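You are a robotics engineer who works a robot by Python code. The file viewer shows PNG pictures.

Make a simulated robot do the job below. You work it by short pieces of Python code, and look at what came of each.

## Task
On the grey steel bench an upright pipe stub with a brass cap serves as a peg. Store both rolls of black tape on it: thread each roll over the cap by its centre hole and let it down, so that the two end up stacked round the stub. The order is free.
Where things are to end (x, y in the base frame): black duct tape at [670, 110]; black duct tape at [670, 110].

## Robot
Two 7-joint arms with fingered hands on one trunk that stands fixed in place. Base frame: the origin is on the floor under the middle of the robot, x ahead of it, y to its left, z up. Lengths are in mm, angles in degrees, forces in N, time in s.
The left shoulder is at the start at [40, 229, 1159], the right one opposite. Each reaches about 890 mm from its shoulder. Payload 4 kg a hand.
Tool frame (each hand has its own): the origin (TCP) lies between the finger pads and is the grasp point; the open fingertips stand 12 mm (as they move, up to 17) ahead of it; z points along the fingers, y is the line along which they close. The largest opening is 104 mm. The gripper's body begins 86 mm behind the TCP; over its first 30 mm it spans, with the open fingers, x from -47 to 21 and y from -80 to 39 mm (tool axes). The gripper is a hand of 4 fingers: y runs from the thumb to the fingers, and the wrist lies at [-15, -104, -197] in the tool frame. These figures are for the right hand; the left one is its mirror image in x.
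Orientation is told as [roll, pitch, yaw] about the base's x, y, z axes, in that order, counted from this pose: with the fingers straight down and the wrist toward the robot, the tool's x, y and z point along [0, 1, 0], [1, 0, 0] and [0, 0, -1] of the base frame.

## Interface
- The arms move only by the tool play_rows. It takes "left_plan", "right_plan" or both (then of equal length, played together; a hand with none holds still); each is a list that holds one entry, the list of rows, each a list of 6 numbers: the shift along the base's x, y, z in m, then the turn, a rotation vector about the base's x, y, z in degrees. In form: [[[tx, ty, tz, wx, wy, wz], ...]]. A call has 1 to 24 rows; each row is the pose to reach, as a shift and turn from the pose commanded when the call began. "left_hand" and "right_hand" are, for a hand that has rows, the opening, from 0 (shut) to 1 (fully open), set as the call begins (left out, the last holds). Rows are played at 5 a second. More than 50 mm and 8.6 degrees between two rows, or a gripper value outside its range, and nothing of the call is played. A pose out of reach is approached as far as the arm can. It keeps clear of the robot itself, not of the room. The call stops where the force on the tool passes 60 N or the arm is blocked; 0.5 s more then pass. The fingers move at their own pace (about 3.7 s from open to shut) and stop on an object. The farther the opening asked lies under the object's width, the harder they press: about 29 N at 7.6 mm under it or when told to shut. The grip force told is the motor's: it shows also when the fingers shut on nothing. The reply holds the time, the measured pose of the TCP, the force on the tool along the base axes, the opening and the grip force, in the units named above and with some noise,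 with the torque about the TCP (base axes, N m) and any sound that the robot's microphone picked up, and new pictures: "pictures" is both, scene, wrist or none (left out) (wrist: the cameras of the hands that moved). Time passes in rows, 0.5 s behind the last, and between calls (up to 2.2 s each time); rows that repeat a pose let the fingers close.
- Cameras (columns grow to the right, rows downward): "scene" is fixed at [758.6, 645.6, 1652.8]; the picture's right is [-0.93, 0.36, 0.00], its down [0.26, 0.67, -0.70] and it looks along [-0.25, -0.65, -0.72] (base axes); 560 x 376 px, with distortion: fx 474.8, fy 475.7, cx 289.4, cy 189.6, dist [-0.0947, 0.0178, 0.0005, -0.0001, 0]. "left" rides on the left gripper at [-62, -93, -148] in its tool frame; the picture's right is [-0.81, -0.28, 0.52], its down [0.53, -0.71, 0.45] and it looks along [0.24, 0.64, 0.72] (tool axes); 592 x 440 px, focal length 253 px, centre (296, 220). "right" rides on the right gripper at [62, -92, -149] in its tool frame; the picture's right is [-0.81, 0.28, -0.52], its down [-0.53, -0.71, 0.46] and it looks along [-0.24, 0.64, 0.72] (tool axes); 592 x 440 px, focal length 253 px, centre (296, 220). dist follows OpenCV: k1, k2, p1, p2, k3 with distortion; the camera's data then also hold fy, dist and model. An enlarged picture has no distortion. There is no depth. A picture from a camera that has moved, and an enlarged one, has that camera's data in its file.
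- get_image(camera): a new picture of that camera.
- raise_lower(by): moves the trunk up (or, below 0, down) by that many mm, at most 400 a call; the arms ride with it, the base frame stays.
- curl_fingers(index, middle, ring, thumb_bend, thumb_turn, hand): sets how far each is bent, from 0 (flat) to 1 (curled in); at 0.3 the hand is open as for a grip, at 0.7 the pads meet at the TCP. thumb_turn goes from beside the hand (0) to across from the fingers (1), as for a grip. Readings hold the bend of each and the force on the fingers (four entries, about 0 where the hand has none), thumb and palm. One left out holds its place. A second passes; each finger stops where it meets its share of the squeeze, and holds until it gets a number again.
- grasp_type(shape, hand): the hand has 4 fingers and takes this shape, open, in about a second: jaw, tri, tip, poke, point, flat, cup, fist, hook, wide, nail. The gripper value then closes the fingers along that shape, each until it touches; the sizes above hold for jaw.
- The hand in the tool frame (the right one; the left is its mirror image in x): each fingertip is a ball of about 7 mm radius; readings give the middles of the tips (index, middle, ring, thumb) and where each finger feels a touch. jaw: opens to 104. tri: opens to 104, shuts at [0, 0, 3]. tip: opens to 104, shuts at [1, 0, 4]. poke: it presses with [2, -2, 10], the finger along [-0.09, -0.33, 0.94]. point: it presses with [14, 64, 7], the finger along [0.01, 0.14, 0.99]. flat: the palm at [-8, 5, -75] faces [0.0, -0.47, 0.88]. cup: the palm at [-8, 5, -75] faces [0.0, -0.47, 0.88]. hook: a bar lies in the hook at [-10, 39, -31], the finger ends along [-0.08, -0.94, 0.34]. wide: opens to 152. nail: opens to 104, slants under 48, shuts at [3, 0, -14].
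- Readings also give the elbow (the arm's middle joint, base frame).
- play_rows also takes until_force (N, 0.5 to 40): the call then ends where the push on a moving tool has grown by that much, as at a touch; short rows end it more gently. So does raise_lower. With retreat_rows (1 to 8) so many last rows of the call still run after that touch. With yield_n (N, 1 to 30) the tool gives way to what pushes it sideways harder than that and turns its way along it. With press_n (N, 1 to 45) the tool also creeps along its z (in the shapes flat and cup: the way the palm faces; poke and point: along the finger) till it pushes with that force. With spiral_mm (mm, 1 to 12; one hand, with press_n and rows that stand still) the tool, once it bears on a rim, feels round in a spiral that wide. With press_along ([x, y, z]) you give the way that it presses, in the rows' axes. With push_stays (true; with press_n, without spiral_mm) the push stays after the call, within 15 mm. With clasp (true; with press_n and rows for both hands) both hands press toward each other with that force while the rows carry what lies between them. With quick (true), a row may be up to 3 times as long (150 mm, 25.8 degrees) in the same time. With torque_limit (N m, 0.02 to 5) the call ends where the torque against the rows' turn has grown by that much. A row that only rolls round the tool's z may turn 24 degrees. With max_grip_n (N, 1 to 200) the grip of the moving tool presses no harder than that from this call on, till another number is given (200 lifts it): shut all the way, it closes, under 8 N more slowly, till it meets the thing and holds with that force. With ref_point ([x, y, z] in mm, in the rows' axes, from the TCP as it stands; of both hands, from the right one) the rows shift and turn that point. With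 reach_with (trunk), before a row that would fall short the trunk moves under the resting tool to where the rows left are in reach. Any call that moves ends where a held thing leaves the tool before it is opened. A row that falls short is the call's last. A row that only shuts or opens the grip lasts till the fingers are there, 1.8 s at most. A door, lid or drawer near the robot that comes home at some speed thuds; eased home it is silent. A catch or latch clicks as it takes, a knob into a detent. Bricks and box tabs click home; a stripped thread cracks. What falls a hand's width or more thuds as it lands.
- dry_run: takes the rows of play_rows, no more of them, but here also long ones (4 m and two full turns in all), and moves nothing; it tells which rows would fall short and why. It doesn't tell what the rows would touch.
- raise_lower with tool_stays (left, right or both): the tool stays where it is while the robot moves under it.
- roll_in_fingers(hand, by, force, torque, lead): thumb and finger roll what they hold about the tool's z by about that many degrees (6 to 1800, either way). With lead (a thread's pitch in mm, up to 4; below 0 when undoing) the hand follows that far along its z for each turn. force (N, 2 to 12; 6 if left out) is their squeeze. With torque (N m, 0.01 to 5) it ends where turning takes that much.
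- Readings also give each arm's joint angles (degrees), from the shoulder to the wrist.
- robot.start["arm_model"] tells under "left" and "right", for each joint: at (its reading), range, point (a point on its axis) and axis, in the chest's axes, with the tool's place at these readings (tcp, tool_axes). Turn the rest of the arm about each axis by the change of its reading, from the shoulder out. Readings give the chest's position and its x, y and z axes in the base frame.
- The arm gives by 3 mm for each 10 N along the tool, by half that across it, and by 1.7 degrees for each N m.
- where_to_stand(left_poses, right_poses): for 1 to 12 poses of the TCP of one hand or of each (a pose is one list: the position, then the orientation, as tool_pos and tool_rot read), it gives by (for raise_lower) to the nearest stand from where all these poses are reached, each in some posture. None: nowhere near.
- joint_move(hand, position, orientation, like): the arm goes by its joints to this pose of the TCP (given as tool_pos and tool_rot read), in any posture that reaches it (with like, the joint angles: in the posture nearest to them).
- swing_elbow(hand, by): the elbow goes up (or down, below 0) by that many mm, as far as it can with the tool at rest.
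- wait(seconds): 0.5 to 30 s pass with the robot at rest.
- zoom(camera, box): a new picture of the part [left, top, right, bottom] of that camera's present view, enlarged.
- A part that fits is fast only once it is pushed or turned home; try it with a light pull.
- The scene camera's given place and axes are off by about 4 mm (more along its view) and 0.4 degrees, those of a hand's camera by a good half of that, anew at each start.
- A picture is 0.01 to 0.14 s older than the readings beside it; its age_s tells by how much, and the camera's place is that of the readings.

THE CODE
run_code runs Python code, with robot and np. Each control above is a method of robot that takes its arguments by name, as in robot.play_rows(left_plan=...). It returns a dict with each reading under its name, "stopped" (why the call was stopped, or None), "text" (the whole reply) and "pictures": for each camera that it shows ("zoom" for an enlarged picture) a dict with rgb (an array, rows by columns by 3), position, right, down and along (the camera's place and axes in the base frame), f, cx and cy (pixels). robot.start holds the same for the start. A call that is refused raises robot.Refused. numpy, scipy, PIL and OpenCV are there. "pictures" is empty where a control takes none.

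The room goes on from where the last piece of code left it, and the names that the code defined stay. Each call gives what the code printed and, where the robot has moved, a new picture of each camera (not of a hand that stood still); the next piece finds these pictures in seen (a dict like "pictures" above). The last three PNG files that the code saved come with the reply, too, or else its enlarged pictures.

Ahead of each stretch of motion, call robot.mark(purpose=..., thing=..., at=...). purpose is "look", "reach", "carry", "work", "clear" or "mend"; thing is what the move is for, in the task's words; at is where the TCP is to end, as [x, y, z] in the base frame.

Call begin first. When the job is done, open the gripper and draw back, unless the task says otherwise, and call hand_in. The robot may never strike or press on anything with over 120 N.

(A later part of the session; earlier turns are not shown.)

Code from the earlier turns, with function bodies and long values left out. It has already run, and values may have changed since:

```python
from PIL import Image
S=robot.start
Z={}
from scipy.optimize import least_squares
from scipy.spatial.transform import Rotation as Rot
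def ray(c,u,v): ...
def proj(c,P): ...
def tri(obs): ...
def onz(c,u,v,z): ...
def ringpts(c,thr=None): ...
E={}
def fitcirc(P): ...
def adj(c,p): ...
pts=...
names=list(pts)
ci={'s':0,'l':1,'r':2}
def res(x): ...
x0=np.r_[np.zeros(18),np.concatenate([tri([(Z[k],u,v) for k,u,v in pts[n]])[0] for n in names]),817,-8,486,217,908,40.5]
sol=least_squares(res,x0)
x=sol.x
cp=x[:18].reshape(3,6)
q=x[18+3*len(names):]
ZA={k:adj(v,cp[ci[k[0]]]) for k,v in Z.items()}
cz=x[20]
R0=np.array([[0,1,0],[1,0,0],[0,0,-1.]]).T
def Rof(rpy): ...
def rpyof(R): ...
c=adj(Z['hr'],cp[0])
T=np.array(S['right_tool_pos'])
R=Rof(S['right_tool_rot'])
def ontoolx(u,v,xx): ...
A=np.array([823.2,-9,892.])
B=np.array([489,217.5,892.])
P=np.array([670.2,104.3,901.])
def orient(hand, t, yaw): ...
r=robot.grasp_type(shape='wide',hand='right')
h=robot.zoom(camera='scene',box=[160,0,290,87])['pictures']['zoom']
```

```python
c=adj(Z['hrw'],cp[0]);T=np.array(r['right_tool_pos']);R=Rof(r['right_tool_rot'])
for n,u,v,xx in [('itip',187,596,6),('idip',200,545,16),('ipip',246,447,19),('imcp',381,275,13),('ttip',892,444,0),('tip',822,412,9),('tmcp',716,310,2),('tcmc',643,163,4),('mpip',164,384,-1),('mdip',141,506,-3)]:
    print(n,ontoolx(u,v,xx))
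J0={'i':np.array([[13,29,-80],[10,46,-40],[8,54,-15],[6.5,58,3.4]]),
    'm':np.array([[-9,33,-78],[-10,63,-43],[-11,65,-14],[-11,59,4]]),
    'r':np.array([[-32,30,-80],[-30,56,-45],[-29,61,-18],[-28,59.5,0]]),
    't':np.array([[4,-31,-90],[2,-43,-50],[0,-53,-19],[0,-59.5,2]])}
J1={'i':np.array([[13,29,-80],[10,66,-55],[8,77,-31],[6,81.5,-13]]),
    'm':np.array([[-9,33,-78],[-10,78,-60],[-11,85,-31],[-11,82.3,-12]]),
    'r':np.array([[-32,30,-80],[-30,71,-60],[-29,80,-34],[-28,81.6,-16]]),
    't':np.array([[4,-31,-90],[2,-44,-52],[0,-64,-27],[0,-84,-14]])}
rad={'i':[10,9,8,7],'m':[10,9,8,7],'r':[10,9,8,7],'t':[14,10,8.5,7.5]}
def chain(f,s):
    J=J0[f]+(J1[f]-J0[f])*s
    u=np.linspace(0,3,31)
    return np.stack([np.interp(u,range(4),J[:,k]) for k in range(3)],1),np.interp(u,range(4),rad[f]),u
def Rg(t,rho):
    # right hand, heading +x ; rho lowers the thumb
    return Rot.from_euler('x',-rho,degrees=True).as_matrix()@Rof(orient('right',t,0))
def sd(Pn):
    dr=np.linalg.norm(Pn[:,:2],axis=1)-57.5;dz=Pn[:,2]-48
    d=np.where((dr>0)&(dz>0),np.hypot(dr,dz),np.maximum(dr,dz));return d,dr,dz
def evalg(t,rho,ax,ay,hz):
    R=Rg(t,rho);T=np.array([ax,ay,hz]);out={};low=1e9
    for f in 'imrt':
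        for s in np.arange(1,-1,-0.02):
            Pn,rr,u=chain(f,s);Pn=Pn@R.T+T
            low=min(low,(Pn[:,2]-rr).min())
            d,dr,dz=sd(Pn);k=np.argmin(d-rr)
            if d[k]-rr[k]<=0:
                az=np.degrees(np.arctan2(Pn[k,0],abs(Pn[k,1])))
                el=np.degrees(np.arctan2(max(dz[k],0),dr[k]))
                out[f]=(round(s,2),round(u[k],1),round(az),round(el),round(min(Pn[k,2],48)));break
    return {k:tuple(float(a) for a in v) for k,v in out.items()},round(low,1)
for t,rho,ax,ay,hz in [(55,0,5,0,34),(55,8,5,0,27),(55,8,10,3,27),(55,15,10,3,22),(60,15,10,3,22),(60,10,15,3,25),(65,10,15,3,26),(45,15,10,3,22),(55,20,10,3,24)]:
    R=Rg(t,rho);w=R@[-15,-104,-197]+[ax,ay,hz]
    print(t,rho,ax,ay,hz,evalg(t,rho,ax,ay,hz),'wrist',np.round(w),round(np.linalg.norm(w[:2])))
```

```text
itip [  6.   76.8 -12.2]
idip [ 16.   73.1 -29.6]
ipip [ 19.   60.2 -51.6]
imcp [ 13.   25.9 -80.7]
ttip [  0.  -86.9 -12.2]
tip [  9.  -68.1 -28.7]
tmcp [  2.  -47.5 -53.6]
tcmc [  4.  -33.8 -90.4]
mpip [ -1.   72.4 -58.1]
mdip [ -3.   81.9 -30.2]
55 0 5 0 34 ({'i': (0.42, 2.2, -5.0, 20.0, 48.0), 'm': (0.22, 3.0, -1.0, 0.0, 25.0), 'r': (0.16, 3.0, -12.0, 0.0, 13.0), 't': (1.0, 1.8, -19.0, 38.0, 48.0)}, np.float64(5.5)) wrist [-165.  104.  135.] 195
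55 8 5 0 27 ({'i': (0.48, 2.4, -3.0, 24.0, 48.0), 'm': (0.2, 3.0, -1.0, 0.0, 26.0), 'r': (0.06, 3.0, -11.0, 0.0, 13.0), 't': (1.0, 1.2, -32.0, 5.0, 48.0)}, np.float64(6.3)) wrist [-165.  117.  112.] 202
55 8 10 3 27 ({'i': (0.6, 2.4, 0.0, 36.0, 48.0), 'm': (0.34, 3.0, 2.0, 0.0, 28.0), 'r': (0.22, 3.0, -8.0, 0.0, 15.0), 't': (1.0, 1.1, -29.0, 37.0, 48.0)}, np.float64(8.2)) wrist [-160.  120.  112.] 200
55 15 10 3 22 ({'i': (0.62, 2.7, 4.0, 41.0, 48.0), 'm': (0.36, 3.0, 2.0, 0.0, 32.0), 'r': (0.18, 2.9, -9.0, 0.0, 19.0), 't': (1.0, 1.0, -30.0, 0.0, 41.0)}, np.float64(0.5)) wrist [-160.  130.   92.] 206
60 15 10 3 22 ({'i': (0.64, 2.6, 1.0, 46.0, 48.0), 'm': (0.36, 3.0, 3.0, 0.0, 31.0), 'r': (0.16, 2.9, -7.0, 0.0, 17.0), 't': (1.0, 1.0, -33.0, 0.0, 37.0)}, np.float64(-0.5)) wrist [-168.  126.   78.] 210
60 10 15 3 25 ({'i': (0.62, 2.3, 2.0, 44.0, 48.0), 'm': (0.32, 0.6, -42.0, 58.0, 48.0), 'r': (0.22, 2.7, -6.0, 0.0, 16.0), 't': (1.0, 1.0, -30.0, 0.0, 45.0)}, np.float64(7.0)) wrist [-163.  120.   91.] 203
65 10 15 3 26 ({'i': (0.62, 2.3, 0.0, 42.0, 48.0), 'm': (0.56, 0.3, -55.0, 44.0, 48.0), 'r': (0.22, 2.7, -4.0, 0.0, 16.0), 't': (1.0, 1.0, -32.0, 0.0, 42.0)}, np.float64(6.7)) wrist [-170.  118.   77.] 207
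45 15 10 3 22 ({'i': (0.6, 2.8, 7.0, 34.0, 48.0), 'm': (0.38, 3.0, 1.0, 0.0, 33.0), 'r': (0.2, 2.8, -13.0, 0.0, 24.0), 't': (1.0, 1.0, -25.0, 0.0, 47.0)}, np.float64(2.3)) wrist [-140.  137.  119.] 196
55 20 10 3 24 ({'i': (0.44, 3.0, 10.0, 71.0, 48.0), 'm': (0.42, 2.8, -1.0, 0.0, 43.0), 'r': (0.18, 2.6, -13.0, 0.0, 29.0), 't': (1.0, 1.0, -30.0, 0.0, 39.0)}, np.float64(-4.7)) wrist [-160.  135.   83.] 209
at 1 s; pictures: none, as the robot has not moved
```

```python
from scipy.optimize import linprog
import itertools,time
ss=np.arange(1,-0.6,-0.02)
CH={f:np.stack([chain(f,s)[0] for s in ss]) for f in 'imrt'}
RR={f:chain(f,0)[1] for f in 'imrt'}
def contacts(R,T):
    out={};low=1e9;clr=1e9;stub=1e9
    for f in 'imrt':
        Pn=CH[f]@R.T+T;rr=RR[f]
        rd=np.linalg.norm(Pn[...,:2],axis=-1)
        dr=rd-57.5;dz=Pn[...,2]-48
        d=np.where((dr>0)&(dz>0),np.hypot(dr,dz),np.maximum(dr,dz))-rr
        dm=d.min(1);clr=min(clr,dm[0])
        idx=np.where(dm<=0)[0];j=idx[0] if len(idx) else len(ss)-1
        low=min(low,(Pn[:j+1,:,2]-rr).min())
        a=rd[j]-23;b=Pn[j,:,2]-120
        stub=min(stub,(np.where((a>0)&(b>0),np.hypot(a,b),np.maximum(a,b))-rr-3).min())
        if len(idx):
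            k=np.argmin(d[j]);p=Pn[j,k];e=np.r_[p[:2]/np.linalg.norm(p[:2]),0]
            cpt=e*min(57.5,rd[j,k]);cpt[2]=min(p[2],48);n=cpt-p;n/=np.linalg.norm(n)+1e-9
            out[f]=(cpt,n,ss[j],k/10)
    return out,low,clr,stub
def feas(C,mu):
    cols=[];th=[];own=[]
    for f,(p,n,s,u) in C.items():
        a=np.cross(n,[0,0,1.01]);a/=np.linalg.norm(a)+1e-9;b=np.cross(n,a)
        for an in np.arange(8)*np.pi/4:
            F=n+mu*(a*np.cos(an)+b*np.sin(an));cols.append(np.r_[F,np.cross(p-[0,0,24],F)/50]);own.append(f)
    Aeq=np.vstack([np.array(cols).T,[o=='t' for o in own]])
    Aub=np.array([[o==f for o in own] for f in 'imr'],float)
    return linprog(np.zeros(len(own)),A_ub=np.vstack([Aub,-Aub]),b_ub=[10,10,10,-3,-3,-3],A_eq=Aeq,b_eq=[0,0,3.5,0,0,0,20]).status==0
def minmu(C):
    lo,hi=0.05,1.5
    if not feas(C,hi): return 9
    for i in range(6):
        m=(lo+hi)/2
        if feas(C,m):hi=m
        else:lo=m
    return hi
t0=time.time();RES=[]
for t,rho in itertools.product([0,20,35,45,50,55,60,65,70],[-5,0,5,10,15]):
    R=Rg(t,rho);best=None
    for ax,ay,hz in itertools.product([-15,-10,-5,0,5,10],[-3,0,3,6,9],range(22,48,3)):
        T=np.array([ax,ay,hz]);C,low,clr,stub=contacts(R,T)
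        if len(C)<4 or low<4 or clr<4: continue
        if abs(C['t'][2]-np.mean([C[f][2] for f in 'im']))>0.25: continue
        if best and not feas(C,best[0]-0.01):continue
        mu=minmu(C)
        if best is None or mu<best[0]:best=(mu,ax,ay,hz,low,clr,stub,C)
    if best:
        w=R@[-15,-104,-197]+best[1:4]
        print(t,rho,np.round(best[:7],2),round(np.linalg.norm(w[:2])),{f:(round(float(v[2]),2),float(v[3]),round(v[0][2])) for f,v in best[7].items()})
    if time.time()-t0>100:break
```

```text
0 -5 [ 0.53 10.   -3.   43.   28.54 17.   -9.36] 84 {'i': (0.14, 2.3, 48), 'm': (0.12, 3.0, 36), 'r': (-0.02, 3.0, 38), 't': (0.28, 3.0, 48)}
0 0 [ 0.41  5.    3.   46.   38.74 17.19 -4.71] 107 {'i': (0.36, 2.9, 48), 'm': (0.34, 3.0, 47), 'r': (0.16, 3.0, 48), 't': (0.14, 2.8, 48)}
0 5 [  0.46  10.     6.    34.    24.29   8.2  -15.9 ] 127 {'i': (0.52, 2.7, 48), 'm': (0.52, 3.0, 45), 'r': (0.42, 2.9, 48), 't': (0.36, 2.0, 48)}
0 10 [  0.34   5.     6.    31.    17.18   4.75 -19.45] 143 {'i': (0.58, 2.9, 48), 'm': (0.56, 3.0, 48), 'r': (0.38, 3.0, 48), 't': (0.52, 1.8, 48)}
0 15 [  1.23 -15.     6.    31.     9.81   4.99 -23.69] 160 {'i': (0.5, 3.0, 48), 'm': (0.36, 3.0, 48), 'r': (-0.16, 2.7, 48), 't': (0.4, 1.6, 48)}
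20 -5 [  0.5  -15.     3.    40.    15.4   15.63   8.57] 133 {'i': (0.4, 2.5, 48), 'm': (0.16, 3.0, 29), 'r': (-0.22, 3.0, 22), 't': (0.12, 2.7, 48)}
20 0 [  0.5  -10.     9.    22.     6.93   4.89  -3.87] 145 {'i': (0.8, 2.1, 48), 'm': (0.46, 3.0, 21), 'r': (0.1, 3.0, 14), 't': (0.44, 1.7, 48)}
20 5 [  0.34  10.     6.    31.    23.63   4.65 -19.24] 144 {'i': (0.58, 2.7, 48), 'm': (0.5, 3.0, 37), 'r': (0.36, 3.0, 33), 't': (0.56, 1.9, 48)}
20 10 [  0.44  10.     9.    28.    13.38   4.26 -23.74] 160 {'i': (0.7, 2.9, 48), 'm': (0.68, 2.9, 45), 'r': (0.56, 2.4, 48), 't': (0.48, 1.6, 48)}
20 15 [  0.89 -10.     6.    28.     5.9    4.54 -11.06] 178 {'i': (0.56, 3.0, 48), 'm': (0.42, 3.0, 45), 'r': (-0.04, 3.0, 33), 't': (0.32, 1.5, 48)}
35 -5 [  0.48 -15.     0.    43.    12.59  16.84  21.67] 167 {'i': (0.26, 2.6, 48), 'm': (0.1, 3.0, 29), 'r': (-0.2, 3.0, 20), 't': (0.16, 2.9, 48)}
35 0 [ 0.44  0.    9.   25.    6.66  4.1   4.52] 169 {'i': (0.8, 2.2, 48), 'm': (0.56, 3.0, 23), 'r': (0.36, 3.0, 14), 't': (0.54, 1.7, 48)}
35 5 [ 0.39  5.    6.   37.   23.68  6.75 -1.54] 172 {'i': (0.52, 3.0, 48), 'm': (0.48, 3.0, 40), 'r': (0.3, 3.0, 31), 't': (0.42, 2.0, 48)}
35 10 [ 0.64 10.    6.   37.   22.4   4.33 -9.15] 177 {'i': (0.36, 3.0, 48), 'm': (0.5, 3.0, 46), 'r': (0.36, 2.9, 39), 't': (0.56, 1.8, 48)}
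35 15 [  0.73 -15.     3.    28.     4.53   5.81  11.96] 200 {'i': (0.44, 3.0, 48), 'm': (0.18, 3.0, 37), 'r': (-0.28, 3.0, 23), 't': (0.16, 2.0, 30)}
45 -5 [  0.48 -10.     3.    43.    11.84  15.47  24.55] 186 {'i': (0.38, 2.6, 48), 'm': (0.28, 3.0, 30), 'r': (0.08, 3.0, 19), 't': (0.1, 2.8, 48)}
45 0 [ 0.44  5.    9.   31.    9.63  5.35 10.84] 184 {'i': (0.76, 2.4, 48), 'm': (0.6, 3.0, 27), 'r': (0.48, 3.0, 17), 't': (0.44, 1.8, 48)}
45 5 [ 0.39 10.    6.   40.   23.21  6.09  4.27] 185 {'i': (0.42, 3.0, 48), 'm': (0.48, 3.0, 41), 'r': (0.36, 3.0, 30), 't': (0.44, 2.0, 48)}
45 10 [  0.59 -15.     3.    25.     6.14   6.36  24.23] 209 {'i': (0.5, 2.6, 48), 'm': (0.16, 3.0, 27), 'r': (-0.18, 3.0, 13), 't': (0.12, 2.1, 28)}
45 15 [  0.64 -15.     0.    28.     5.2    5.43  21.18] 212 {'i': (0.34, 3.0, 48), 'm': (0.06, 3.0, 34), 'r': (-0.34, 3.0, 19), 't': (0.32, 2.0, 28)}
50 -5 [  0.53 -15.     3.    43.     9.61  16.07  28.26] 200 {'i': (0.34, 2.6, 48), 'm': (0.24, 3.0, 29), 'r': (0.02, 3.0, 17), 't': (0.06, 2.8, 48)}
50 0 [ 0.44  5.    6.   37.   12.46  6.17 16.3 ] 191 {'i': (0.58, 2.6, 48), 'm': (0.48, 3.0, 31), 'r': (0.38, 3.0, 19), 't': (0.44, 2.0, 48)}
50 5 [ 0.46  5.    6.   37.   17.71  4.26 13.02] 196 {'i': (0.52, 3.0, 48), 'm': (0.46, 3.0, 37), 'r': (0.32, 3.0, 25), 't': (0.56, 1.8, 48)}
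50 10 [  0.57 -15.     3.    25.     4.97   7.58  27.74] 216 {'i': (0.48, 2.6, 48), 'm': (0.18, 3.0, 27), 'r': (-0.16, 3.0, 12), 't': (0.12, 2.2, 25)}
50 15 [  0.59 -15.     3.    28.     4.29   8.93  23.85] 220 {'i': (0.42, 3.0, 48), 'm': (0.2, 3.0, 36), 'r': (-0.18, 3.0, 20), 't': (0.12, 2.5, 19)}
55 -5 [  0.53 -15.     0.    43.     7.68  13.51  27.87] 208 {'i': (0.22, 2.6, 48), 'm': (0.14, 3.0, 28), 'r': (-0.04, 3.0, 15), 't': (0.18, 2.8, 48)}
55 0 [ 0.5   0.    6.   37.   10.18  6.48 23.81] 202 {'i': (0.58, 2.6, 48), 'm': (0.46, 3.0, 30), 'r': (0.34, 3.0, 17), 't': (0.4, 1.9, 48)}
55 5 [ 0.5  10.    9.   40.   20.87  5.92 10.65] 201 {'i': (0.5, 3.0, 48), 'm': (0.6, 3.0, 41), 'r': (0.5, 3.0, 28), 't': (0.34, 1.8, 48)}
55 10 [  0.53 -15.     3.    25.     4.2    9.02  29.86] 222 {'i': (0.48, 2.6, 48), 'm': (0.18, 3.0, 26), 'r': (-0.12, 3.0, 11), 't': (0.1, 2.4, 22)}
55 15 [  0.55 -15.     3.    28.     4.3   10.1   25.77] 226 {'i': (0.42, 3.0, 48), 'm': (0.2, 3.0, 35), 'r': (-0.16, 3.0, 19), 't': (0.12, 2.6, 17)}
60 -5 [  0.5  -15.     3.    43.     7.26  14.71  29.55] 217 {'i': (0.32, 2.7, 47), 'm': (0.26, 3.0, 28), 'r': (0.1, 3.0, 14), 't': (0.06, 2.7, 48)}
60 0 [ 0.46  0.    6.   40.   11.63  7.32 26.19] 209 {'i': (0.54, 2.8, 48), 'm': (0.46, 3.0, 32), 'r': (0.36, 3.0, 19), 't': (0.34, 2.0, 48)}
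60 5 [ 0.53 10.    9.   40.   19.18  4.5  13.99] 207 {'i': (0.52, 3.0, 48), 'm': (0.6, 3.0, 40), 'r': (0.52, 3.0, 26), 't': (0.42, 1.7, 48)}
60 10 [  0.53 -15.     3.    31.     9.28  10.17  29.29] 227 {'i': (0.4, 3.0, 48), 'm': (0.18, 3.0, 32), 'r': (-0.1, 3.0, 16), 't': (0.1, 2.4, 27)}
60 15 [  0.53 -15.     3.    28.     4.3   10.89  27.33] 230 {'i': (0.42, 3.0, 48), 'm': (0.2, 3.0, 35), 'r': (-0.14, 3.0, 18), 't': (0.12, 2.6, 17)}
65 -5 [  0.5  -15.     3.    43.     6.21  14.03  30.25] 224 {'i': (0.32, 2.8, 46), 'm': (0.26, 3.0, 27), 'r': (0.14, 3.0, 13), 't': (0.08, 2.7, 48)}
65 0 [ 0.53  0.    3.   40.    9.38  4.09 28.21] 214 {'i': (0.44, 2.6, 48), 'm': (0.34, 3.0, 31), 'r': (0.26, 3.0, 16), 't': (0.58, 1.9, 48)}
65 5 [  0.57 -15.     3.    34.     6.91  10.23  31.17] 229 {'i': (0.38, 2.7, 48), 'm': (0.2, 3.0, 29), 'r': (-0.0, 3.0, 14), 't': (0.08, 2.4, 34)}
65 10 [  0.5  -15.     3.    31.     8.71  10.99  30.09] 232 {'i': (0.4, 3.0, 48), 'm': (0.2, 3.0, 32), 'r': (-0.06, 3.0, 16), 't': (0.1, 2.5, 25)}
65 15 [  0.53 -15.     3.    28.     4.31  11.38  28.44] 234 {'i': (0.42, 3.0, 48), 'm': (0.2, 3.0, 35), 'r': (-0.1, 3.0, 18), 't': (0.14, 2.5, 17)}
70 -5 [  0.53 -15.     3.    43.     5.24  13.32  30.57] 229 {'i': (0.32, 2.9, 45), 'm': (0.28, 3.0, 27), 'r': (0.18, 3.0, 12), 't': (0.08, 2.6, 48)}
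70 0 [ 0.53  0.    6.   40.    8.88  5.11 29.42] 220 {'i': (0.56, 2.7, 48), 'm': (0.46, 3.0, 31), 'r': (0.4, 3.0, 16), 't': (0.4, 1.8, 48)}
70 5 [  0.55 -15.     3.    37.     9.12  11.04  30.55] 233 {'i': (0.34, 3.0, 48), 'm': (0.22, 3.0, 32), 'r': (0.02, 3.0, 16), 't': (0.08, 2.4, 36)}
70 10 [  0.5  -15.     3.    31.     8.24  11.51  30.61] 235 {'i': (0.4, 3.0, 48), 'm': (0.2, 3.0, 32), 'r': (-0.02, 3.0, 15), 't': (0.1, 2.5, 24)}
70 15 [  0.55 -15.     3.    31.     6.38  11.61  26.58] 236 {'i': (0.32, 3.0, 48), 'm': (0.22, 3.0, 37), 'r': (-0.08, 3.0, 20), 't': (0.14, 2.5, 19)}
at 1 s; pictures: none, as the robot has not moved
```

```python
for t,rho,ax,ay,hz in [(60,8,-8,4,29),(60,8,-4,6,29),(58,7,-4,6,30),(58,6,-5,6,31),(60,8,0,8,30),(58,4,-3,6,33)]:
    C,low,clr,stub=contacts(Rg(t,rho),np.array([ax,ay,hz]))
    print((t,rho,ax,ay,hz),np.round([minmu(C),low,clr,stub],2),evalg(t,rho,ax,ay,hz)[0])
ZT=859.0
def Rz(a): return Rot.from_euler('z',a,degrees=True).as_matrix()
def gpose(hand,cxy,zb,yaw,t=58,rho=7,ax=-6,ay=6,hz=30):
    if hand=='right':
        return np.r_[cxy,zb]+Rz(yaw)@[ax,ay,hz], Rz(yaw)@Rg(t,rho)
    return np.r_[cxy,zb]+Rz(yaw)@[ax,-ay,hz], Rz(yaw)@Rot.from_euler('x',rho,degrees=True).as_matrix()@Rof(orient('left',t,0))
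def row(T0,R0_,T1,R1): return list((np.array(T1)-T0)/1000)+list(Rot.from_matrix(R1@R0_.T).as_rotvec(degrees=True))
T=np.array(r['right_tool_pos']);R=Rof(r['right_tool_rot'])
for yaw in [45,50]:
    Tg,Rgr=gpose('right',A[:2],ZT,yaw)
    print(Tg,rpyof(Rgr))
    print(robot.dry_run(right_plan=[[row(T,R,Tg+Rz(yaw)@[-45,0,45],Rgr),row(T,R,Tg,Rgr)]])['text'])
    print(robot.where_to_stand(right_poses=[list(Tg)+list(rpyof(Rgr))])['text'])
```

```text
(60, 8, -8, 4, 29) [ 0.57  7.15  5.66 28.65] {'i': (0.52, 2.6, -14.0, 22.0, 48.0), 'm': (0.3, 3.0, -13.0, 0.0, 29.0), 'r': (0.08, 3.0, -21.0, 0.0, 14.0), 't': (0.24, 1.9, -26.0, 0.0, 33.0)}
(60, 8, -4, 6, 29) [ 0.53  8.69  4.51 26.71] {'i': (0.62, 2.7, -10.0, 23.0, 48.0), 'm': (0.42, 3.0, -11.0, 0.0, 30.0), 'r': (0.22, 3.0, -19.0, 0.0, 16.0), 't': (0.22, 1.8, -24.0, 0.0, 35.0)}
(58, 7, -4, 6, 30) [ 0.59  9.13  4.26 25.96] {'i': (0.62, 2.7, -10.0, 23.0, 48.0), 'm': (0.42, 3.0, -11.0, 0.0, 31.0), 'r': (0.22, 3.0, -20.0, 0.0, 16.0), 't': (0.26, 1.7, -26.0, 0.0, 40.0)}
(58, 6, -5, 6, 31) [ 0.59  8.97  4.99 26.96] {'i': (0.6, 2.7, -10.0, 19.0, 48.0), 'm': (0.4, 3.0, -12.0, 0.0, 30.0), 'r': (0.22, 3.0, -21.0, 0.0, 16.0), 't': (0.22, 1.7, -27.0, 0.0, 42.0)}
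(60, 8, 0, 8, 30) [ 0.57 11.01  3.71 23.4 ] {'i': (0.7, 2.8, -6.0, 31.0, 48.0), 'm': (0.52, 3.0, -8.0, 0.0, 33.0), 'r': (0.34, 3.0, -17.0, 0.0, 18.0), 't': (0.22, 1.6, -25.0, 0.0, 40.0)}
(58, 4, -3, 6, 33) [ 0.62  9.06  4.47 26.32] {'i': (0.6, 2.7, -8.0, 15.0, 48.0), 'm': (0.42, 3.0, -10.0, 0.0, 30.0), 'r': (0.26, 3.0, -19.0, 0.0, 16.0), 't': (0.38, 1.6, -28.0, 0.0, 48.0)}
[814.71471863  -9.         889.        ] [ 58.  -7. -45.]
every row is in reach
right fingertips at the last pose, as now bent (base frame): [[862.0, -70.0, 913.0], [858.0, -78.0, 898.0], [851.0, -87.0, 886.0], [745.0, 43.0, 888.0]]
by: -200.0
[814.74700768  -9.739541   889.        ] [ 58.  -7. -40.]
right hand would fall short: row 2 (row 2: joint 3, 5 at its end (1 is at the shoulder); short by 64.0 mm and 1.0 degrees; another posture of the arm reaches the last pose; with reach_with the robot looks for a place from which the rows are in reach)
right fingertips at the last pose, as now bent (base frame): [[867.0, -66.0, 913.0], [864.0, -74.0, 898.0], [857.0, -84.0, 886.0], [741.0, 36.0, 888.0]]
by: -200.0
at 1 s; pictures: scene
```

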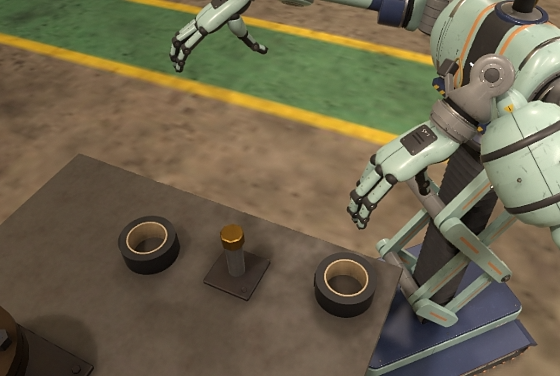

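```python
AM=S['arm_model']
def fk(hand,qd,chest):
    m=AM[hand];Rr=np.eye(3);p=np.zeros(3);pts=[]
    for i in range(7):
        a=np.array(m['axis'][i]);pt=np.array(m['point'][i]);pts.append(Rr@pt+p)
        Ri=Rot.from_rotvec(a/np.linalg.norm(a)*np.radians(qd[i]-m['at'][i])).as_matrix()
        p=Rr@(pt-Ri@pt)+p;Rr=Rr@Ri
    Cp,Ca=chest
    return Cp+Ca@(Rr@m['tcp']+p),Ca@Rr@np.array(m['tool_axes']).T,[Cp+Ca@x for x in pts]
def chestof(r,dz=0): return np.array(r['chest position'])+[0,0,dz],np.array(r['chest axes']).T
print(fk('right',r['right_joint angles'],chestof(r))[:2])
def ik(hand,T,R,q0,chest,ez=None):
    rg=np.array(AM[hand]['range'])
    def f(q):
        p,Rr,pts=fk(hand,q,chest)
        return np.r_[p-T,Rot.from_matrix(Rr@R.T).as_rotvec(degrees=True)*3,(q-q0)*0.003,(pts[3][2]-ez)*0.05 if ez else 0]
    s=least_squares(f,np.clip(q0,rg[:,0]+.1,rg[:,1]-.1),bounds=(rg[:,0],rg[:,1]))
    return s.x,np.linalg.norm(s.fun[:6]),fk(hand,s.x,chest)[2]
for dz in [0,-100]:
  for yaw in [30,35,40,45]:
    Tg,Rgr=gpose('right',A[:2],ZT,yaw,60,8,-5,5,29)
    for ez in [1020,1070]:
        qq,e,pts=ik('right',Tg,Rgr,np.array([80,0,-60,45,-130,40,-60.]),chestof(r,dz),ez+dz/2)
        print(dz,yaw,np.round(qq),round(e,1),np.round(pts[3]),round(np.linalg.norm(pts[5]-pts[1])))
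for yaw in [30,35,40,43]:
    Tg,Rgr=gpose('right',A[:2],ZT,yaw,60,8,-5,5,29)
    Tp,_=gpose('right',P[:2],868,yaw,60,8,-5,5,29)
    print(yaw,robot.dry_run(right_plan=[[row(T,R,x,Rgr) for x in [Tg+Rz(yaw)@[-45,0,45],Tg,Tg+[-20,0,150],Tp+[0,0,145],Tp,Tp+Rz(yaw)@[-60,0,130]]]])['text'])
```

```text
(array([ 590.43474325, -135.79197712, 1186.71823806]), array([[ 0.00238682,  0.99990058,  0.01164161],
       [ 0.99999557, -0.00241022, -0.00306739],
       [-0.00296653,  0.01164658, -0.99990065]]))
0 30 [  78.   -4. -113.   40. -164.   53.  -10.] 0.2 [ 373. -177. 1077.] 642
0 30 [  78.   -4. -113.   40. -164.   53.  -10.] 0.0 [ 373. -177. 1078.] 641
0 35 [  81.   -1. -117.   44. -164.   49.   -7.] 0.2 [ 378. -195. 1088.] 635
0 35 [  81.   -1. -118.   44. -164.   49.   -7.] 0.1 [ 378. -195. 1088.] 635
0 40 [  83.    1. -123.   47. -164.   44.   -3.] 0.4 [ 381. -207. 1101.] 630
0 40 [  83.    1. -124.   47. -164.   44.   -3.] 0.1 [ 381. -207. 1101.] 630
0 45 [  87.    0. -133.   48. -164.   38.    5.] 0.7 [ 384. -208. 1118.] 627
0 45 [  87.    0. -134.   48. -164.   38.    6.] 0.3 [ 384. -208. 1119.] 627
-100 30 [  84.    3.  -99.   53. -164.   62.  -22.] 0.1 [ 384. -216. 1019.] 618
-100 30 [  85.    3. -100.   53. -164.   62.  -22.] 0.0 [ 384. -216. 1020.] 618
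-100 35 [  85.    6. -100.   56. -164.   57.  -23.] 0.2 [ 384. -235. 1022.] 611
-100 35 [  85.    6. -101.   56. -164.   57.  -23.] 0.0 [ 385. -235. 1022.] 610
-100 40 [  86.    9. -101.   59. -164.   52.  -24.] 0.3 [ 384. -251. 1025.] 606
-100 40 [  86.    9. -102.   59. -164.   52.  -24.] 0.0 [ 384. -251. 1026.] 605
-100 45 [  86.   11. -102.   60. -164.   46.  -25.] 0.5 [ 383. -265. 1027.] 603
-100 45 [  86.   11. -102.   60. -164.   46.  -25.] 0.1 [ 383. -265. 1029.] 603
30 every row is in reach
right fingertips at the last pose, as now bent (base frame): [[641.0, 5.0, 1052.0], [636.0, -2.0, 1037.0], [626.0, -9.0, 1024.0], [557.0, 143.0, 1024.0]]
35 every row is in reach
right fingertips at the last pose, as now bent (base frame): [[650.0, 3.0, 1052.0], [645.0, -4.0, 1037.0], [636.0, -13.0, 1024.0], [554.0, 133.0, 1024.0]]
40 every row is in reach
right fingertips at the last pose, as now bent (base frame): [[659.0, 1.0, 1052.0], [655.0, -6.0, 1037.0], [647.0, -15.0, 1024.0], [552.0, 123.0, 1024.0]]
43 every row is in reach
right fingertips at the last pose, as now bent (base frame): [[664.0, 1.0, 1052.0], [661.0, -6.0, 1037.0], [653.0, -16.0, 1024.0], [551.0, 117.0, 1024.0]]
at 1 s; pictures: scene
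```

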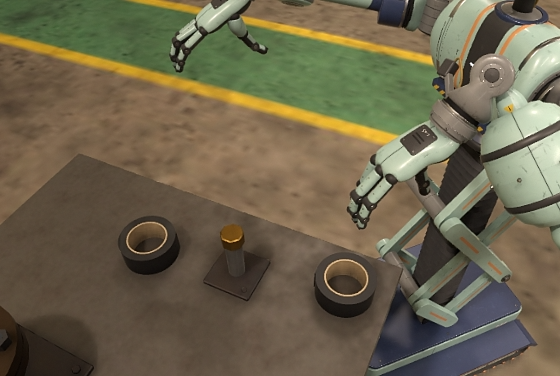

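```python
from scipy.interpolate import CubicSpline, PchipInterpolator
from scipy.spatial.transform import Slerp
def pose(r,hand): return np.array(r[hand+'_tool_pos'],float),Rof(r[hand+'_tool_rot'])
def bez(Pc,u):
    Pc=[np.array(p,float) for p in Pc]
    while len(Pc)>1: Pc=[a*(1-u)+b*u for a,b in zip(Pc[:-1],Pc[1:])]
    return Pc[0]
def ease(u): return 0.5-0.5*np.cos(np.pi*np.clip(u,0,1))
def path(Pc,Ra,Rb,n,r0=0,r1=1):
    uu=np.linspace(0,1,300);pp=np.array([bez(Pc,u) for u in uu]);L=np.r_[0,np.cumsum(np.linalg.norm(np.diff(pp,axis=0),axis=1))]
    sl=Slerp([0,1],Rot.from_matrix([Ra,Rb]));out=[]
    for i in range(1,n+1):
        s=ease(i/n);u=np.interp(s*L[-1],L,uu)
        out.append((bez(Pc,u),sl(float(ease((i/n-r0)/(r1-r0)))).as_matrix()))
    return out
def clear(ps,hand,cyl,s=1):
    o=[]
    for T,R in ps:
        m=1e9
        for f in 'imrt':
            Pn,rr,_=chain(f,s)
            if hand=='left':Pn=Pn*[-1,1,1]
            Pn=Pn@R.T+T;dr=np.linalg.norm(Pn[:,:2]-cyl[:2],axis=1)-cyl[2];dz=Pn[:,2]-cyl[3]
            m=min(m,(np.where((dr>0)&(dz>0),np.hypot(dr,dz),np.maximum(dr,dz))-rr).min())
        o.append(round(m))
    return o
def show(r,hand):
    print('stopped',r['stopped'])
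    for l in r['text'].split('\n'):
        if not l.startswith('left' if hand=='right' else 'right') and not l.startswith('chest axes'):print(l)
G=dict(t=60,rho=8,ax=-5,ay=5,hz=29)
robot.mark(purpose='reach',thing='black duct tape',at=[816,-8,888])
r=robot.raise_lower(by=-100);show(r,'right')
T,R=pose(r,'right');yawA=38
Tg,Rgr=gpose('right',A[:2],ZT,yawA,**G)
pre=Tg+Rz(yawA)@[-45,0,40]
ps=path([T,pre+Rz(yawA)@[-60,0,55],pre],R,Rgr,16,0,0.95)
print(clear(ps,'right',np.r_[A[:2],58,907]),clear(ps,'right',np.r_[P[:2],23,988]))
rows=[row(T,R,*p) for p in ps]
d=robot.dry_run(right_plan=[rows+[row(T,R,Tg,Rgr)]]);print(d['text'])
if 'every row is in reach' in d['text']:
    r=robot.play_rows(right_plan=[rows],right_hand=1.0);show(r,'right');print(pre,rpyof(Rgr))
```

```text
stopped None
time: 2.8
right_tool_pos: [606.0, -135.1, 1082.5]
right_tool_rot: [-0.1, 0.1, 0.1]
right_ft_force: [0.5, 0.4, 1.0]
right_ft_torque: [0.01, 0.0, -0.02]
right_gripper_width: 151.8
right_grip_force: 0.0
right_shape: wide
right_bend: [0.14, 0.16, 0.13, 0.0, 1.0]
right_finger forces: [0.0, 0.0, 0.0, 0.0, 0.0, 0.0]
right_fingertips: [[6.8, 82.4, -13.8], [-11.0, 83.9, -13.2], [-28.5, 82.7, -16.7], [-0.2, -83.1, -15.4]]
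right_joint angles: [97.8, 29.9, -61.1, 91.0, -116.1, 102.1, -128.5]
right_elbow: [347.0, -375.2, 1111.8]
trunk travel left (down, up): [-265.0, 242.0]
chest position: [14.0, -0.4, 1057.0]
[217, 212, 205, 196, 185, 172, 158, 142, 124, 106, 89, 74, 61, 50, 44, 42] [229, 228, 227, 226, 211, 188, 163, 139, 117, 99, 85, 75, 69, 66, 65, 64]
every row is in reach
right fingertips at the last pose, as now bent (base frame): [[856.0, -78.0, 910.0], [852.0, -85.0, 895.0], [843.0, -93.0, 883.0], [753.0, 49.0, 883.0]]
stopped None
time: 7.1
right_tool_pos: [779.9, -35.7, 927.3]
right_tool_rot: [60.0, -7.9, -52.6]
right_ft_force: [0.3, 0.4, -0.8]
right_ft_torque: [0.0, 0.0, 0.0]
right_gripper_width: 151.8
right_grip_force: 0.1
right_shape: wide
right_bend: [0.14, 0.16, 0.13, 0.0, 1.0]
right_finger forces: [0.0, 0.1, 0.0, 0.0, 0.1, 0.0]
right_fingertips: [[6.8, 82.4, -13.8], [-11.0, 83.9, -13.2], [-28.5, 82.7, -16.7], [-0.2, -83.1, -15.4]]
right_joint angles: [88.7, 18.9, -97.4, 79.7, -164.2, 65.4, -24.5]
right_elbow: [373.7, -309.9, 1046.1]
right joints allow a turn about the tool's z of: [120.0, -10.0]
trunk travel left (down, up): [-265.0, 242.0]
chest position: [14.6, -0.5, 1059.5]
[780.72115494 -35.84302    928.        ] [ 60.  -8. -52.]
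at 7 s; pictures: scene, right, left
```

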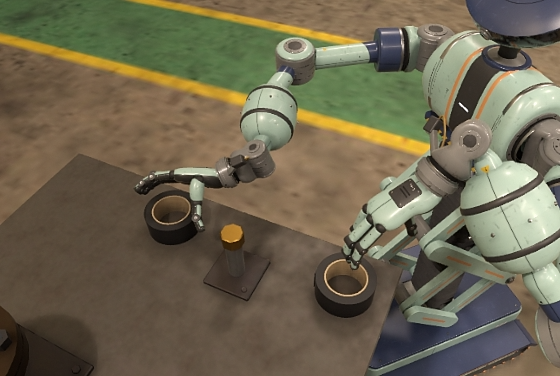

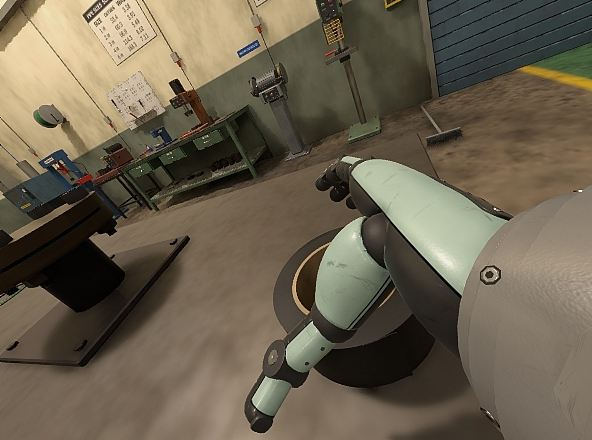

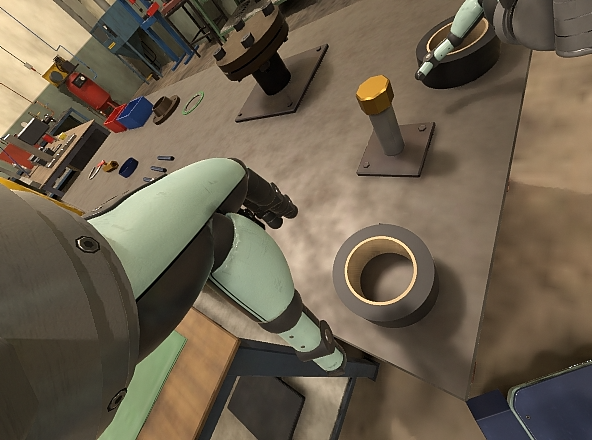

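```python
print(r['text'])
Z['s1b']=robot.zoom(camera='scene',box=[115,155,255,255])['pictures']['zoom']
Z['l1b']=robot.zoom(camera='left',box=[395,0,525,100])['pictures']['zoom']
Z['r1b']=robot.zoom(camera='right',box=[240,215,480,400])['pictures']['zoom']
for k in ['s1b','l1b','r1b']:
    Image.fromarray(Z[k]['rgb']).save(k+'.png')
```

```text
time: 7.1
left_tool_pos: [457.5, 254.8, 1044.6]
left_tool_rot: [0.3, 0.1, 0.1]
left_ft_force: [0.4, 0.2, -1.0]
left_ft_torque: [0.01, 0.01, 0.02]
left_gripper_width: 103.9
left_grip_force: 0.1
left_shape: jaw
left_bend: [0.3, 0.3, 0.3, 0.3, 0.97]
left_finger forces: [0.0, 0.1, 0.0, 0.0, 0.1, 0.0]
left_fingertips: [[-6.2, 58.1, 3.4], [12.2, 58.0, 4.2], [28.1, 60.2, -0.5], [-0.4, -59.3, 1.9]]
left_joint angles: [80.3, 55.0, -39.2, 126.5, 73.9, -111.6, 56.7]
left_elbow: [251.1, 499.0, 1045.8]
right_tool_pos: [779.9, -35.7, 927.3]
right_tool_rot: [60.0, -7.9, -52.6]
right_ft_force: [0.3, 0.4, -0.8]
right_ft_torque: [0.0, 0.0, 0.0]
right_gripper_width: 151.8
right_grip_force: 0.1
right_shape: wide
right_bend: [0.14, 0.16, 0.13, 0.0, 1.0]
right_finger forces: [0.0, 0.1, 0.0, 0.0, 0.1, 0.0]
right_fingertips: [[6.8, 82.4, -13.8], [-11.0, 83.9, -13.2], [-28.5, 82.7, -16.7], [-0.2, -83.1, -15.4]]
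right_joint angles: [88.7, 18.9, -97.4, 79.7, -164.2, 65.4, -24.5]
right_elbow: [373.7, -309.9, 1046.1]
right joints allow a turn about the tool's z of: [120.0, -10.0]
trunk travel left (down, up): [-265.0, 242.0]
chest position: [14.6, -0.5, 1059.5]
chest axes: [[0.9999, 0.0, -0.0136], [0.0, 1.0, 0.0], [0.0136, 0.0, 0.9999]]
at 7 s; pictures: s1b.png, l1b.png, r1b.png
```

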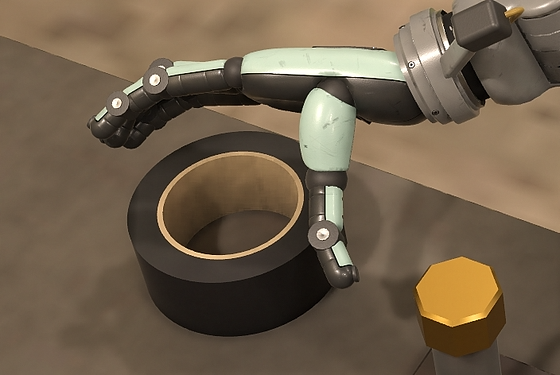

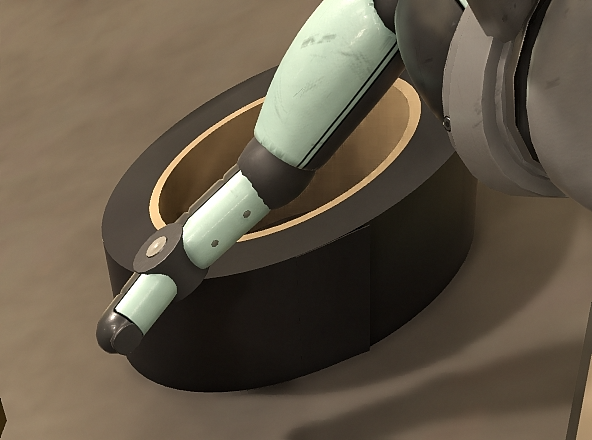

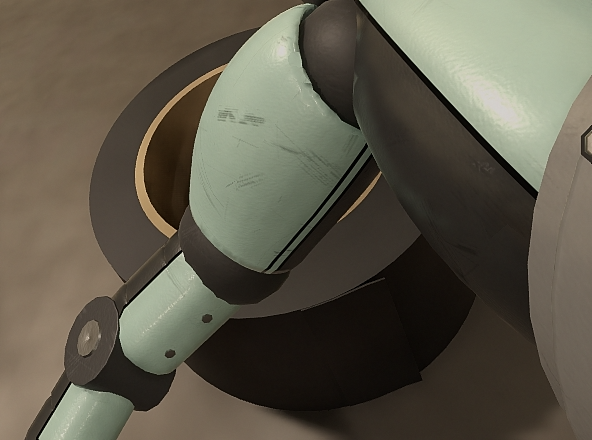

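```python
def camR(c): return np.array([c['right'],c['down'],c['along']]).T
C0={'s':S['pictures']['scene'],'l':S['pictures']['left'],'r':S['pictures']['right']}
def cal(c,w):
    M=camR(c)@camR(C0[w]).T;p=cp[ci[w]]
    return adj(c,np.r_[M@p[:3],M@p[3:]])
def fixr(c,uv,z,rr):
    pp=np.array([onz(c,u,v,z) for u,v in uv])
    s=least_squares(lambda x:np.linalg.norm(pp[:,:2]-x,axis=1)-rr,np.array(fitcirc(pp)[:2]))
    return np.round(s.x,1),np.round(fitcirc(pp),1)
print(fixr(cal(Z['s1b'],'s'),[(157,214),(242,151),(304,195),(215,259)],907.1,40.7))
print(fixr(cal(Z['l1b'],'l'),[(150,207),(421,105),(250,239),(262,99),(400,78)],907.1,40.7))
print(fixr(cal(Z['r1b'],'r'),[(90,200),(125,282),(255,28),(250,317),(420,235)],907.1,57.5))
L=cal(seen['left'],'l')
print('B',fixr(L,[(345,269),(381,236),(418,272),(382,305)],907.1,40.7),'cap',onz(L,372,87,987.2))
print(onz(cal(Z['s1b'],'s'),460,289,987.2))
print('table edge',onz(cal(Z['s1b'],'s'),0,35,859),onz(cal(Z['s1b'],'s'),560,232,859))
```

```text
(array([762.3, -66.3]), array([762.2, -66.3,  41. ,   0. ]))
(array([760.4, -63.5]), array([ 7.605e+02, -6.360e+01,  4.050e+01,  2.000e-01]))
(array([763.8, -61.6]), array([ 7.638e+02, -6.110e+01,  5.680e+01,  2.000e-01]))
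B (array([488.6, 217.6]), array([4.887e+02, 2.176e+02, 4.110e+01, 2.000e-01])) cap [668.63161853 105.12064412 987.2       ]
[668.81781871 104.70719719 987.2       ]
table edge [ 877.28369715 -315.72328044  859.        ] [583.62173    -20.16868022 859.        ]
at 7 s; pictures: none, as the robot has not moved
```

```python
A=np.array([762.5,-63.3,892])
Tc,Rc=pre,Rgr
Tg,Rgr=gpose('right',A[:2],ZT,yawA,**G)
ps=path([Tc,Tg+Rz(yawA)@[-8,0,42],Tg+Rz(yawA)@[-4,0,20],Tg],Rc,Rgr,8)
print(clear([(Tc,Rc)]+ps,'right',np.r_[A[:2],57.5,907]),clear(ps,'right',np.r_[P[:2],23,988]))
rows=[row(Tc,Rc,*p) for p in ps]
d=robot.dry_run(right_plan=[rows]);print(d['text'])
if 'every row is in reach' in d['text']:
    robot.mark(purpose='reach',thing='black duct tape',at=list(Tg))
    r=robot.play_rows(right_plan=[rows],until_force=8);show(r,'right');print(Tg,rpyof(Rgr))
Z['s1c']=robot.zoom(camera='scene',box=[115,165,255,265])['pictures']['zoom']
Z['l1c']=robot.zoom(camera='left',box=[395,0,525,100])['pictures']['zoom']
Z['r1c']=robot.zoom(camera='right',box=[160,140,420,400])['pictures']['zoom']
for k in ['s1c','l1c','r1c']:
    Image.fromarray(Z[k]['rgb']).save(k+'.png')
```

```text
[15, 16, 16, 18, 17, 12, 7, 5, 4] [65, 67, 72, 77, 81, 81, 80, 80]
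every row is in reach
right fingertips at the last pose, as now bent (base frame): [[795.0, -132.0, 910.0], [791.0, -139.0, 895.0], [783.0, -148.0, 883.0], [693.0, -5.0, 883.0]]
stopped None
time: 10.6
right_tool_pos: [753.7, -63.6, 887.6]
right_tool_rot: [60.0, -7.9, -52.5]
right_ft_force: [0.2, -0.8, 0.6]
right_ft_torque: [0.01, -0.01, -0.01]
right_gripper_width: 151.8
right_grip_force: 0.1
right_shape: wide
right_bend: [0.14, 0.16, 0.13, 0.0, 1.0]
right_finger forces: [0.0, 0.1, 0.0, 0.1, 0.0, 0.0]
right_fingertips: [[6.8, 82.4, -13.8], [-11.0, 83.9, -13.2], [-28.5, 82.7, -16.7], [-0.2, -83.1, -15.4]]
right_joint angles: [93.5, 22.3, -111.7, 87.4, -165.1, 65.2, -10.7]
right_elbow: [371.2, -334.7, 1072.3]
right joints allow a turn about the tool's z of: [360.0, 0.0]
trunk travel left (down, up): [-265.0, 242.0]
chest position: [15.1, -1.2, 1063.4]
[755.48163886 -62.43825361 888.        ] [ 60.  -8. -52.]
at 11 s; pictures: scene, right, s1c.png, l1c.png, r1c.png
```

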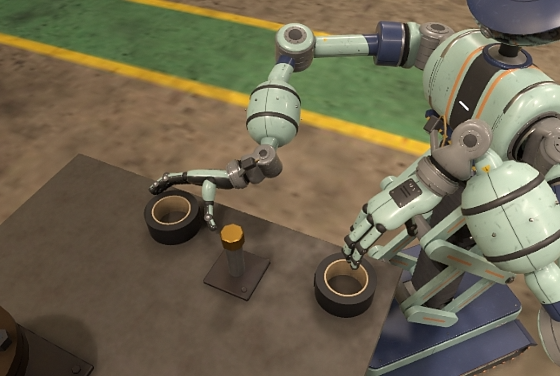

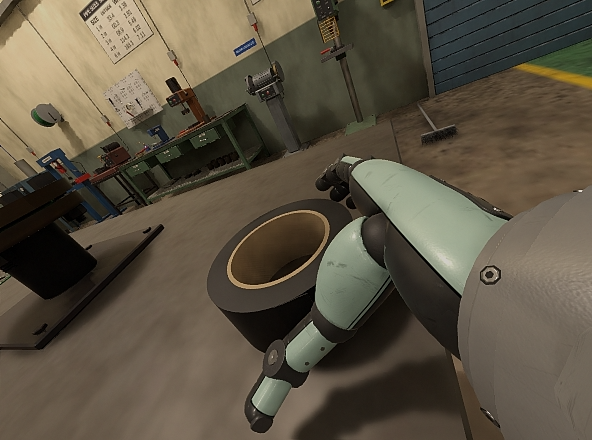

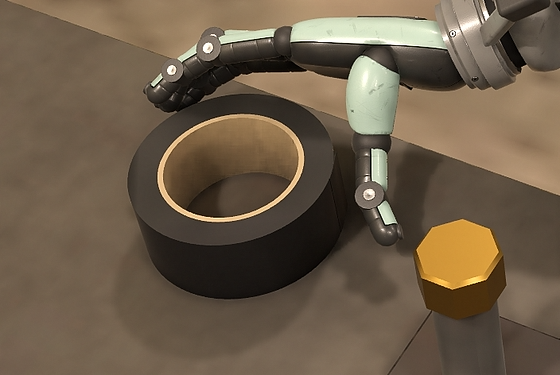

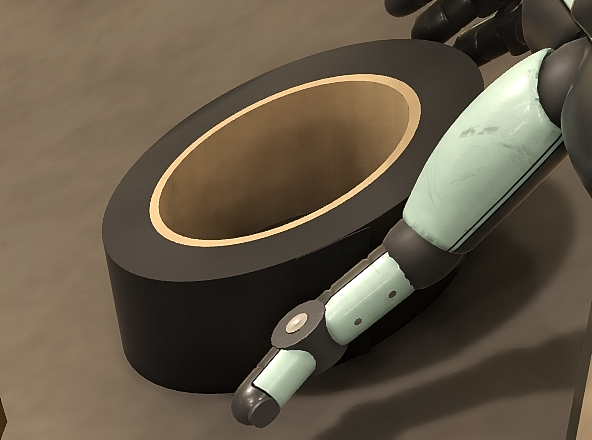

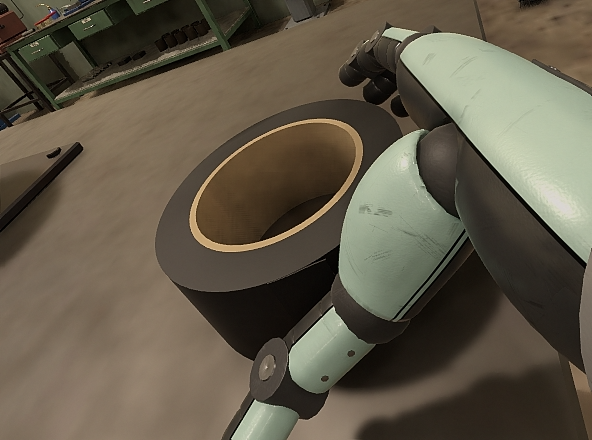

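```python
from scipy.ndimage import map_coordinates
def circ(cen,n,rr,an):
    n=np.array(n,float);n/=np.linalg.norm(n);a=np.cross([0,1,0],n);a/=np.linalg.norm(a);b=np.cross(n,a)
    return cen+rr*(np.outer(np.cos(an),a)+np.outer(np.sin(an),b))
def edgepts(c,cen,n):
    im=c['rgb'].astype(float);g=im[...,0]-im[...,2];out=[]
    for an in np.radians(np.arange(0,360,6)):
        rs=np.arange(50,32,-0.1)
        uv=proj(c,np.array([circ(cen,n,x,[an])[0] for x in rs[[0,-1]]]))
        uv=uv[0]+np.outer(np.linspace(0,1,len(rs)),uv[1]-uv[0])
        if uv.min()<1 or uv[:,0].max()>im.shape[1]-2 or uv[:,1].max()>im.shape[0]-2: continue
        v=map_coordinates(g,[uv[:,1]-.5,uv[:,0]-.5],order=1);w=map_coordinates(im[...,0],[uv[:,1]-.5,uv[:,0]-.5],order=1)
        b=np.median(w[:15])
        if v[:15].mean()>35 or v.max()<45 or w.max()<b+50: continue
        k=np.argmax((w>b+40)&(v>30))
        if k>5: out.append(uv[k])
    return np.array(out)
def ringfit(cams,cen,n=(0,0,1)):
    x=np.r_[cen,n[0]/n[2],n[1]/n[2]]
    for it in range(3):
        ob=[(c,edgepts(c,x[:3],[x[3],x[4],1])) for c in cams]
        rays=[(c['position'],np.array([ray(c,u,v)[1] for u,v in e])) for c,e in ob if len(e)]
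        def f(x):
            nn=np.array([x[3],x[4],1]);o_=[]
            for o,d in rays:
                p=o+d*(((x[:3]-o)@nn)/(d@nn))[:,None];o_+=list(np.linalg.norm(p-x[:3],axis=1)-40.85)
            return np.array(o_)
        s=least_squares(f,x,loss='cauchy',f_scale=0.7,x_scale=[1,1,1,.02,.02]);x=s.x
    return np.round(x[:3],1),np.round(np.degrees(np.arctan(x[3:])),1),[len(e) for c,e in ob],round(float(np.median(abs(s.fun))),2)
cs=[cal(Z['s1c'],'s'),cal(Z['l1c'],'l'),cal(Z['r1c'],'r')]
for c in cs: print(ringfit([c],np.r_[A[:2],907]))
print(ringfit(cs,np.r_[A[:2],907]))
T,R=pose(r,'right')
for n,o in [('tip',[(cs[0],370,194),(cs[1],296,323),(cs[2],266,369)]),('tmcp',[(cs[0],372,140),(cs[1],425,256),(cs[2],370,305)])]:
    p,e=tri(o);print(n,p,e,R.T@(p-T),np.linalg.norm(p[:2]-A[:2]))
```

```text
(array([762.3, -62.4, 910.9]), array([-0.2,  0.2]), [60], 0.04)
(array([761.3, -63.9, 906.4]), array([-0.1, -0.1]), [60], 0.07)
(array([765.7, -61.2, 904.8]), array([-0. , -0.1]), [54], 0.05)
(array([760.8, -63.5, 906.9]), array([-0.1, -0.5]), [60, 60, 51], 1.06)
tip [692.46414646 -21.13118168 901.71833705] [1.4, 1.5, 1.1] [  9.19434219 -68.35676513 -31.55272512] 81.7510245815067
tmcp [681.4131752  -53.88709316 906.36391332] [3.5, 3.4, 2.8] [ -3.46706319 -48.64143328 -57.39164123] 81.63134184208577
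at 11 s; pictures: none, as the robot has not moved
```

```python
Tc=Tg.copy();Rc=Rgr
dv=Rz(yawA)@[7,1,0]
robot.mark(purpose='reach',thing='black duct tape',at=list(Tc+dv))
rows=[row(Tc,Rc,Tc+dv*k,Rc) for k in [0.4,0.8,1,1,1,1,1,1,1]]
r=robot.play_rows(right_plan=[rows],right_hand=0.0);show(r,'right');Tc=Tc+dv
def shots(sb,lb,rb):
    o=[]
    for cam,b in [('scene',sb),('left',lb),('right',rb)]:
        if b is None: continue
        z=robot.zoom(camera=cam,box=b)['pictures']['zoom'];Image.fromarray(z['rgb']).save('z_'+cam+'.png');o.append(cal(z,cam[0]))
    return o
cs=shots([115,165,255,265],[395,0,525,100],[160,140,420,400])
for c in cs: print(ringfit([c],np.r_[A[:2],907]))
```

```text
stopped None
time: 13.5
right_tool_pos: [759.2, -59.8, 886.6]
right_tool_rot: [60.0, -8.0, -52.5]
right_ft_force: [0.4, -0.5, 0.1]
right_mean force: [0.16, -0.17, 0.12]
right_ft_torque: [-0.03, -0.07, -0.03]
right_gripper_width: 120.6
right_grip_force: 29.4
right_shape: wide
right_bend: [0.25, 0.27, 0.28, 0.33, 0.98]
right_finger forces: [15.6, 8.6, 4.0, 0.1, 27.6, 0.1]
right_fingertips: [[5.4, 68.9, -4.6], [-11.8, 65.7, 0.2], [-28.0, 62.6, -2.7], [1.5, -54.2, 2.5]]
right_touch: [[5.9, 64.1, -13.4], [-10.9, 60.9, -1.9], [-25.9, 58.4, -0.4], [-0.3, -49.0, -3.7]]
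right_joint angles: [93.2, 21.2, -111.5, 85.3, -164.8, 64.4, -11.1]
right_elbow: [373.1, -327.6, 1069.7]
right joints allow a turn about the tool's z of: [360.0, 0.0]
trunk travel left (down, up): [-265.0, 242.0]
chest position: [15.2, -1.4, 1063.1]
(array([764.6, -61.4, 911.4]), array([-0.1,  0.1]), [60], 0.04)
(array([763.4, -63.3, 906.9]), array([-0.1, -0.1]), [50], 0.05)
(array([767.3, -61.7, 904.6]), array([-0.1, -0. ]), [49], 0.06)
at 14 s; pictures: scene, right, z_scene.png, z_left.png, z_right.png
```

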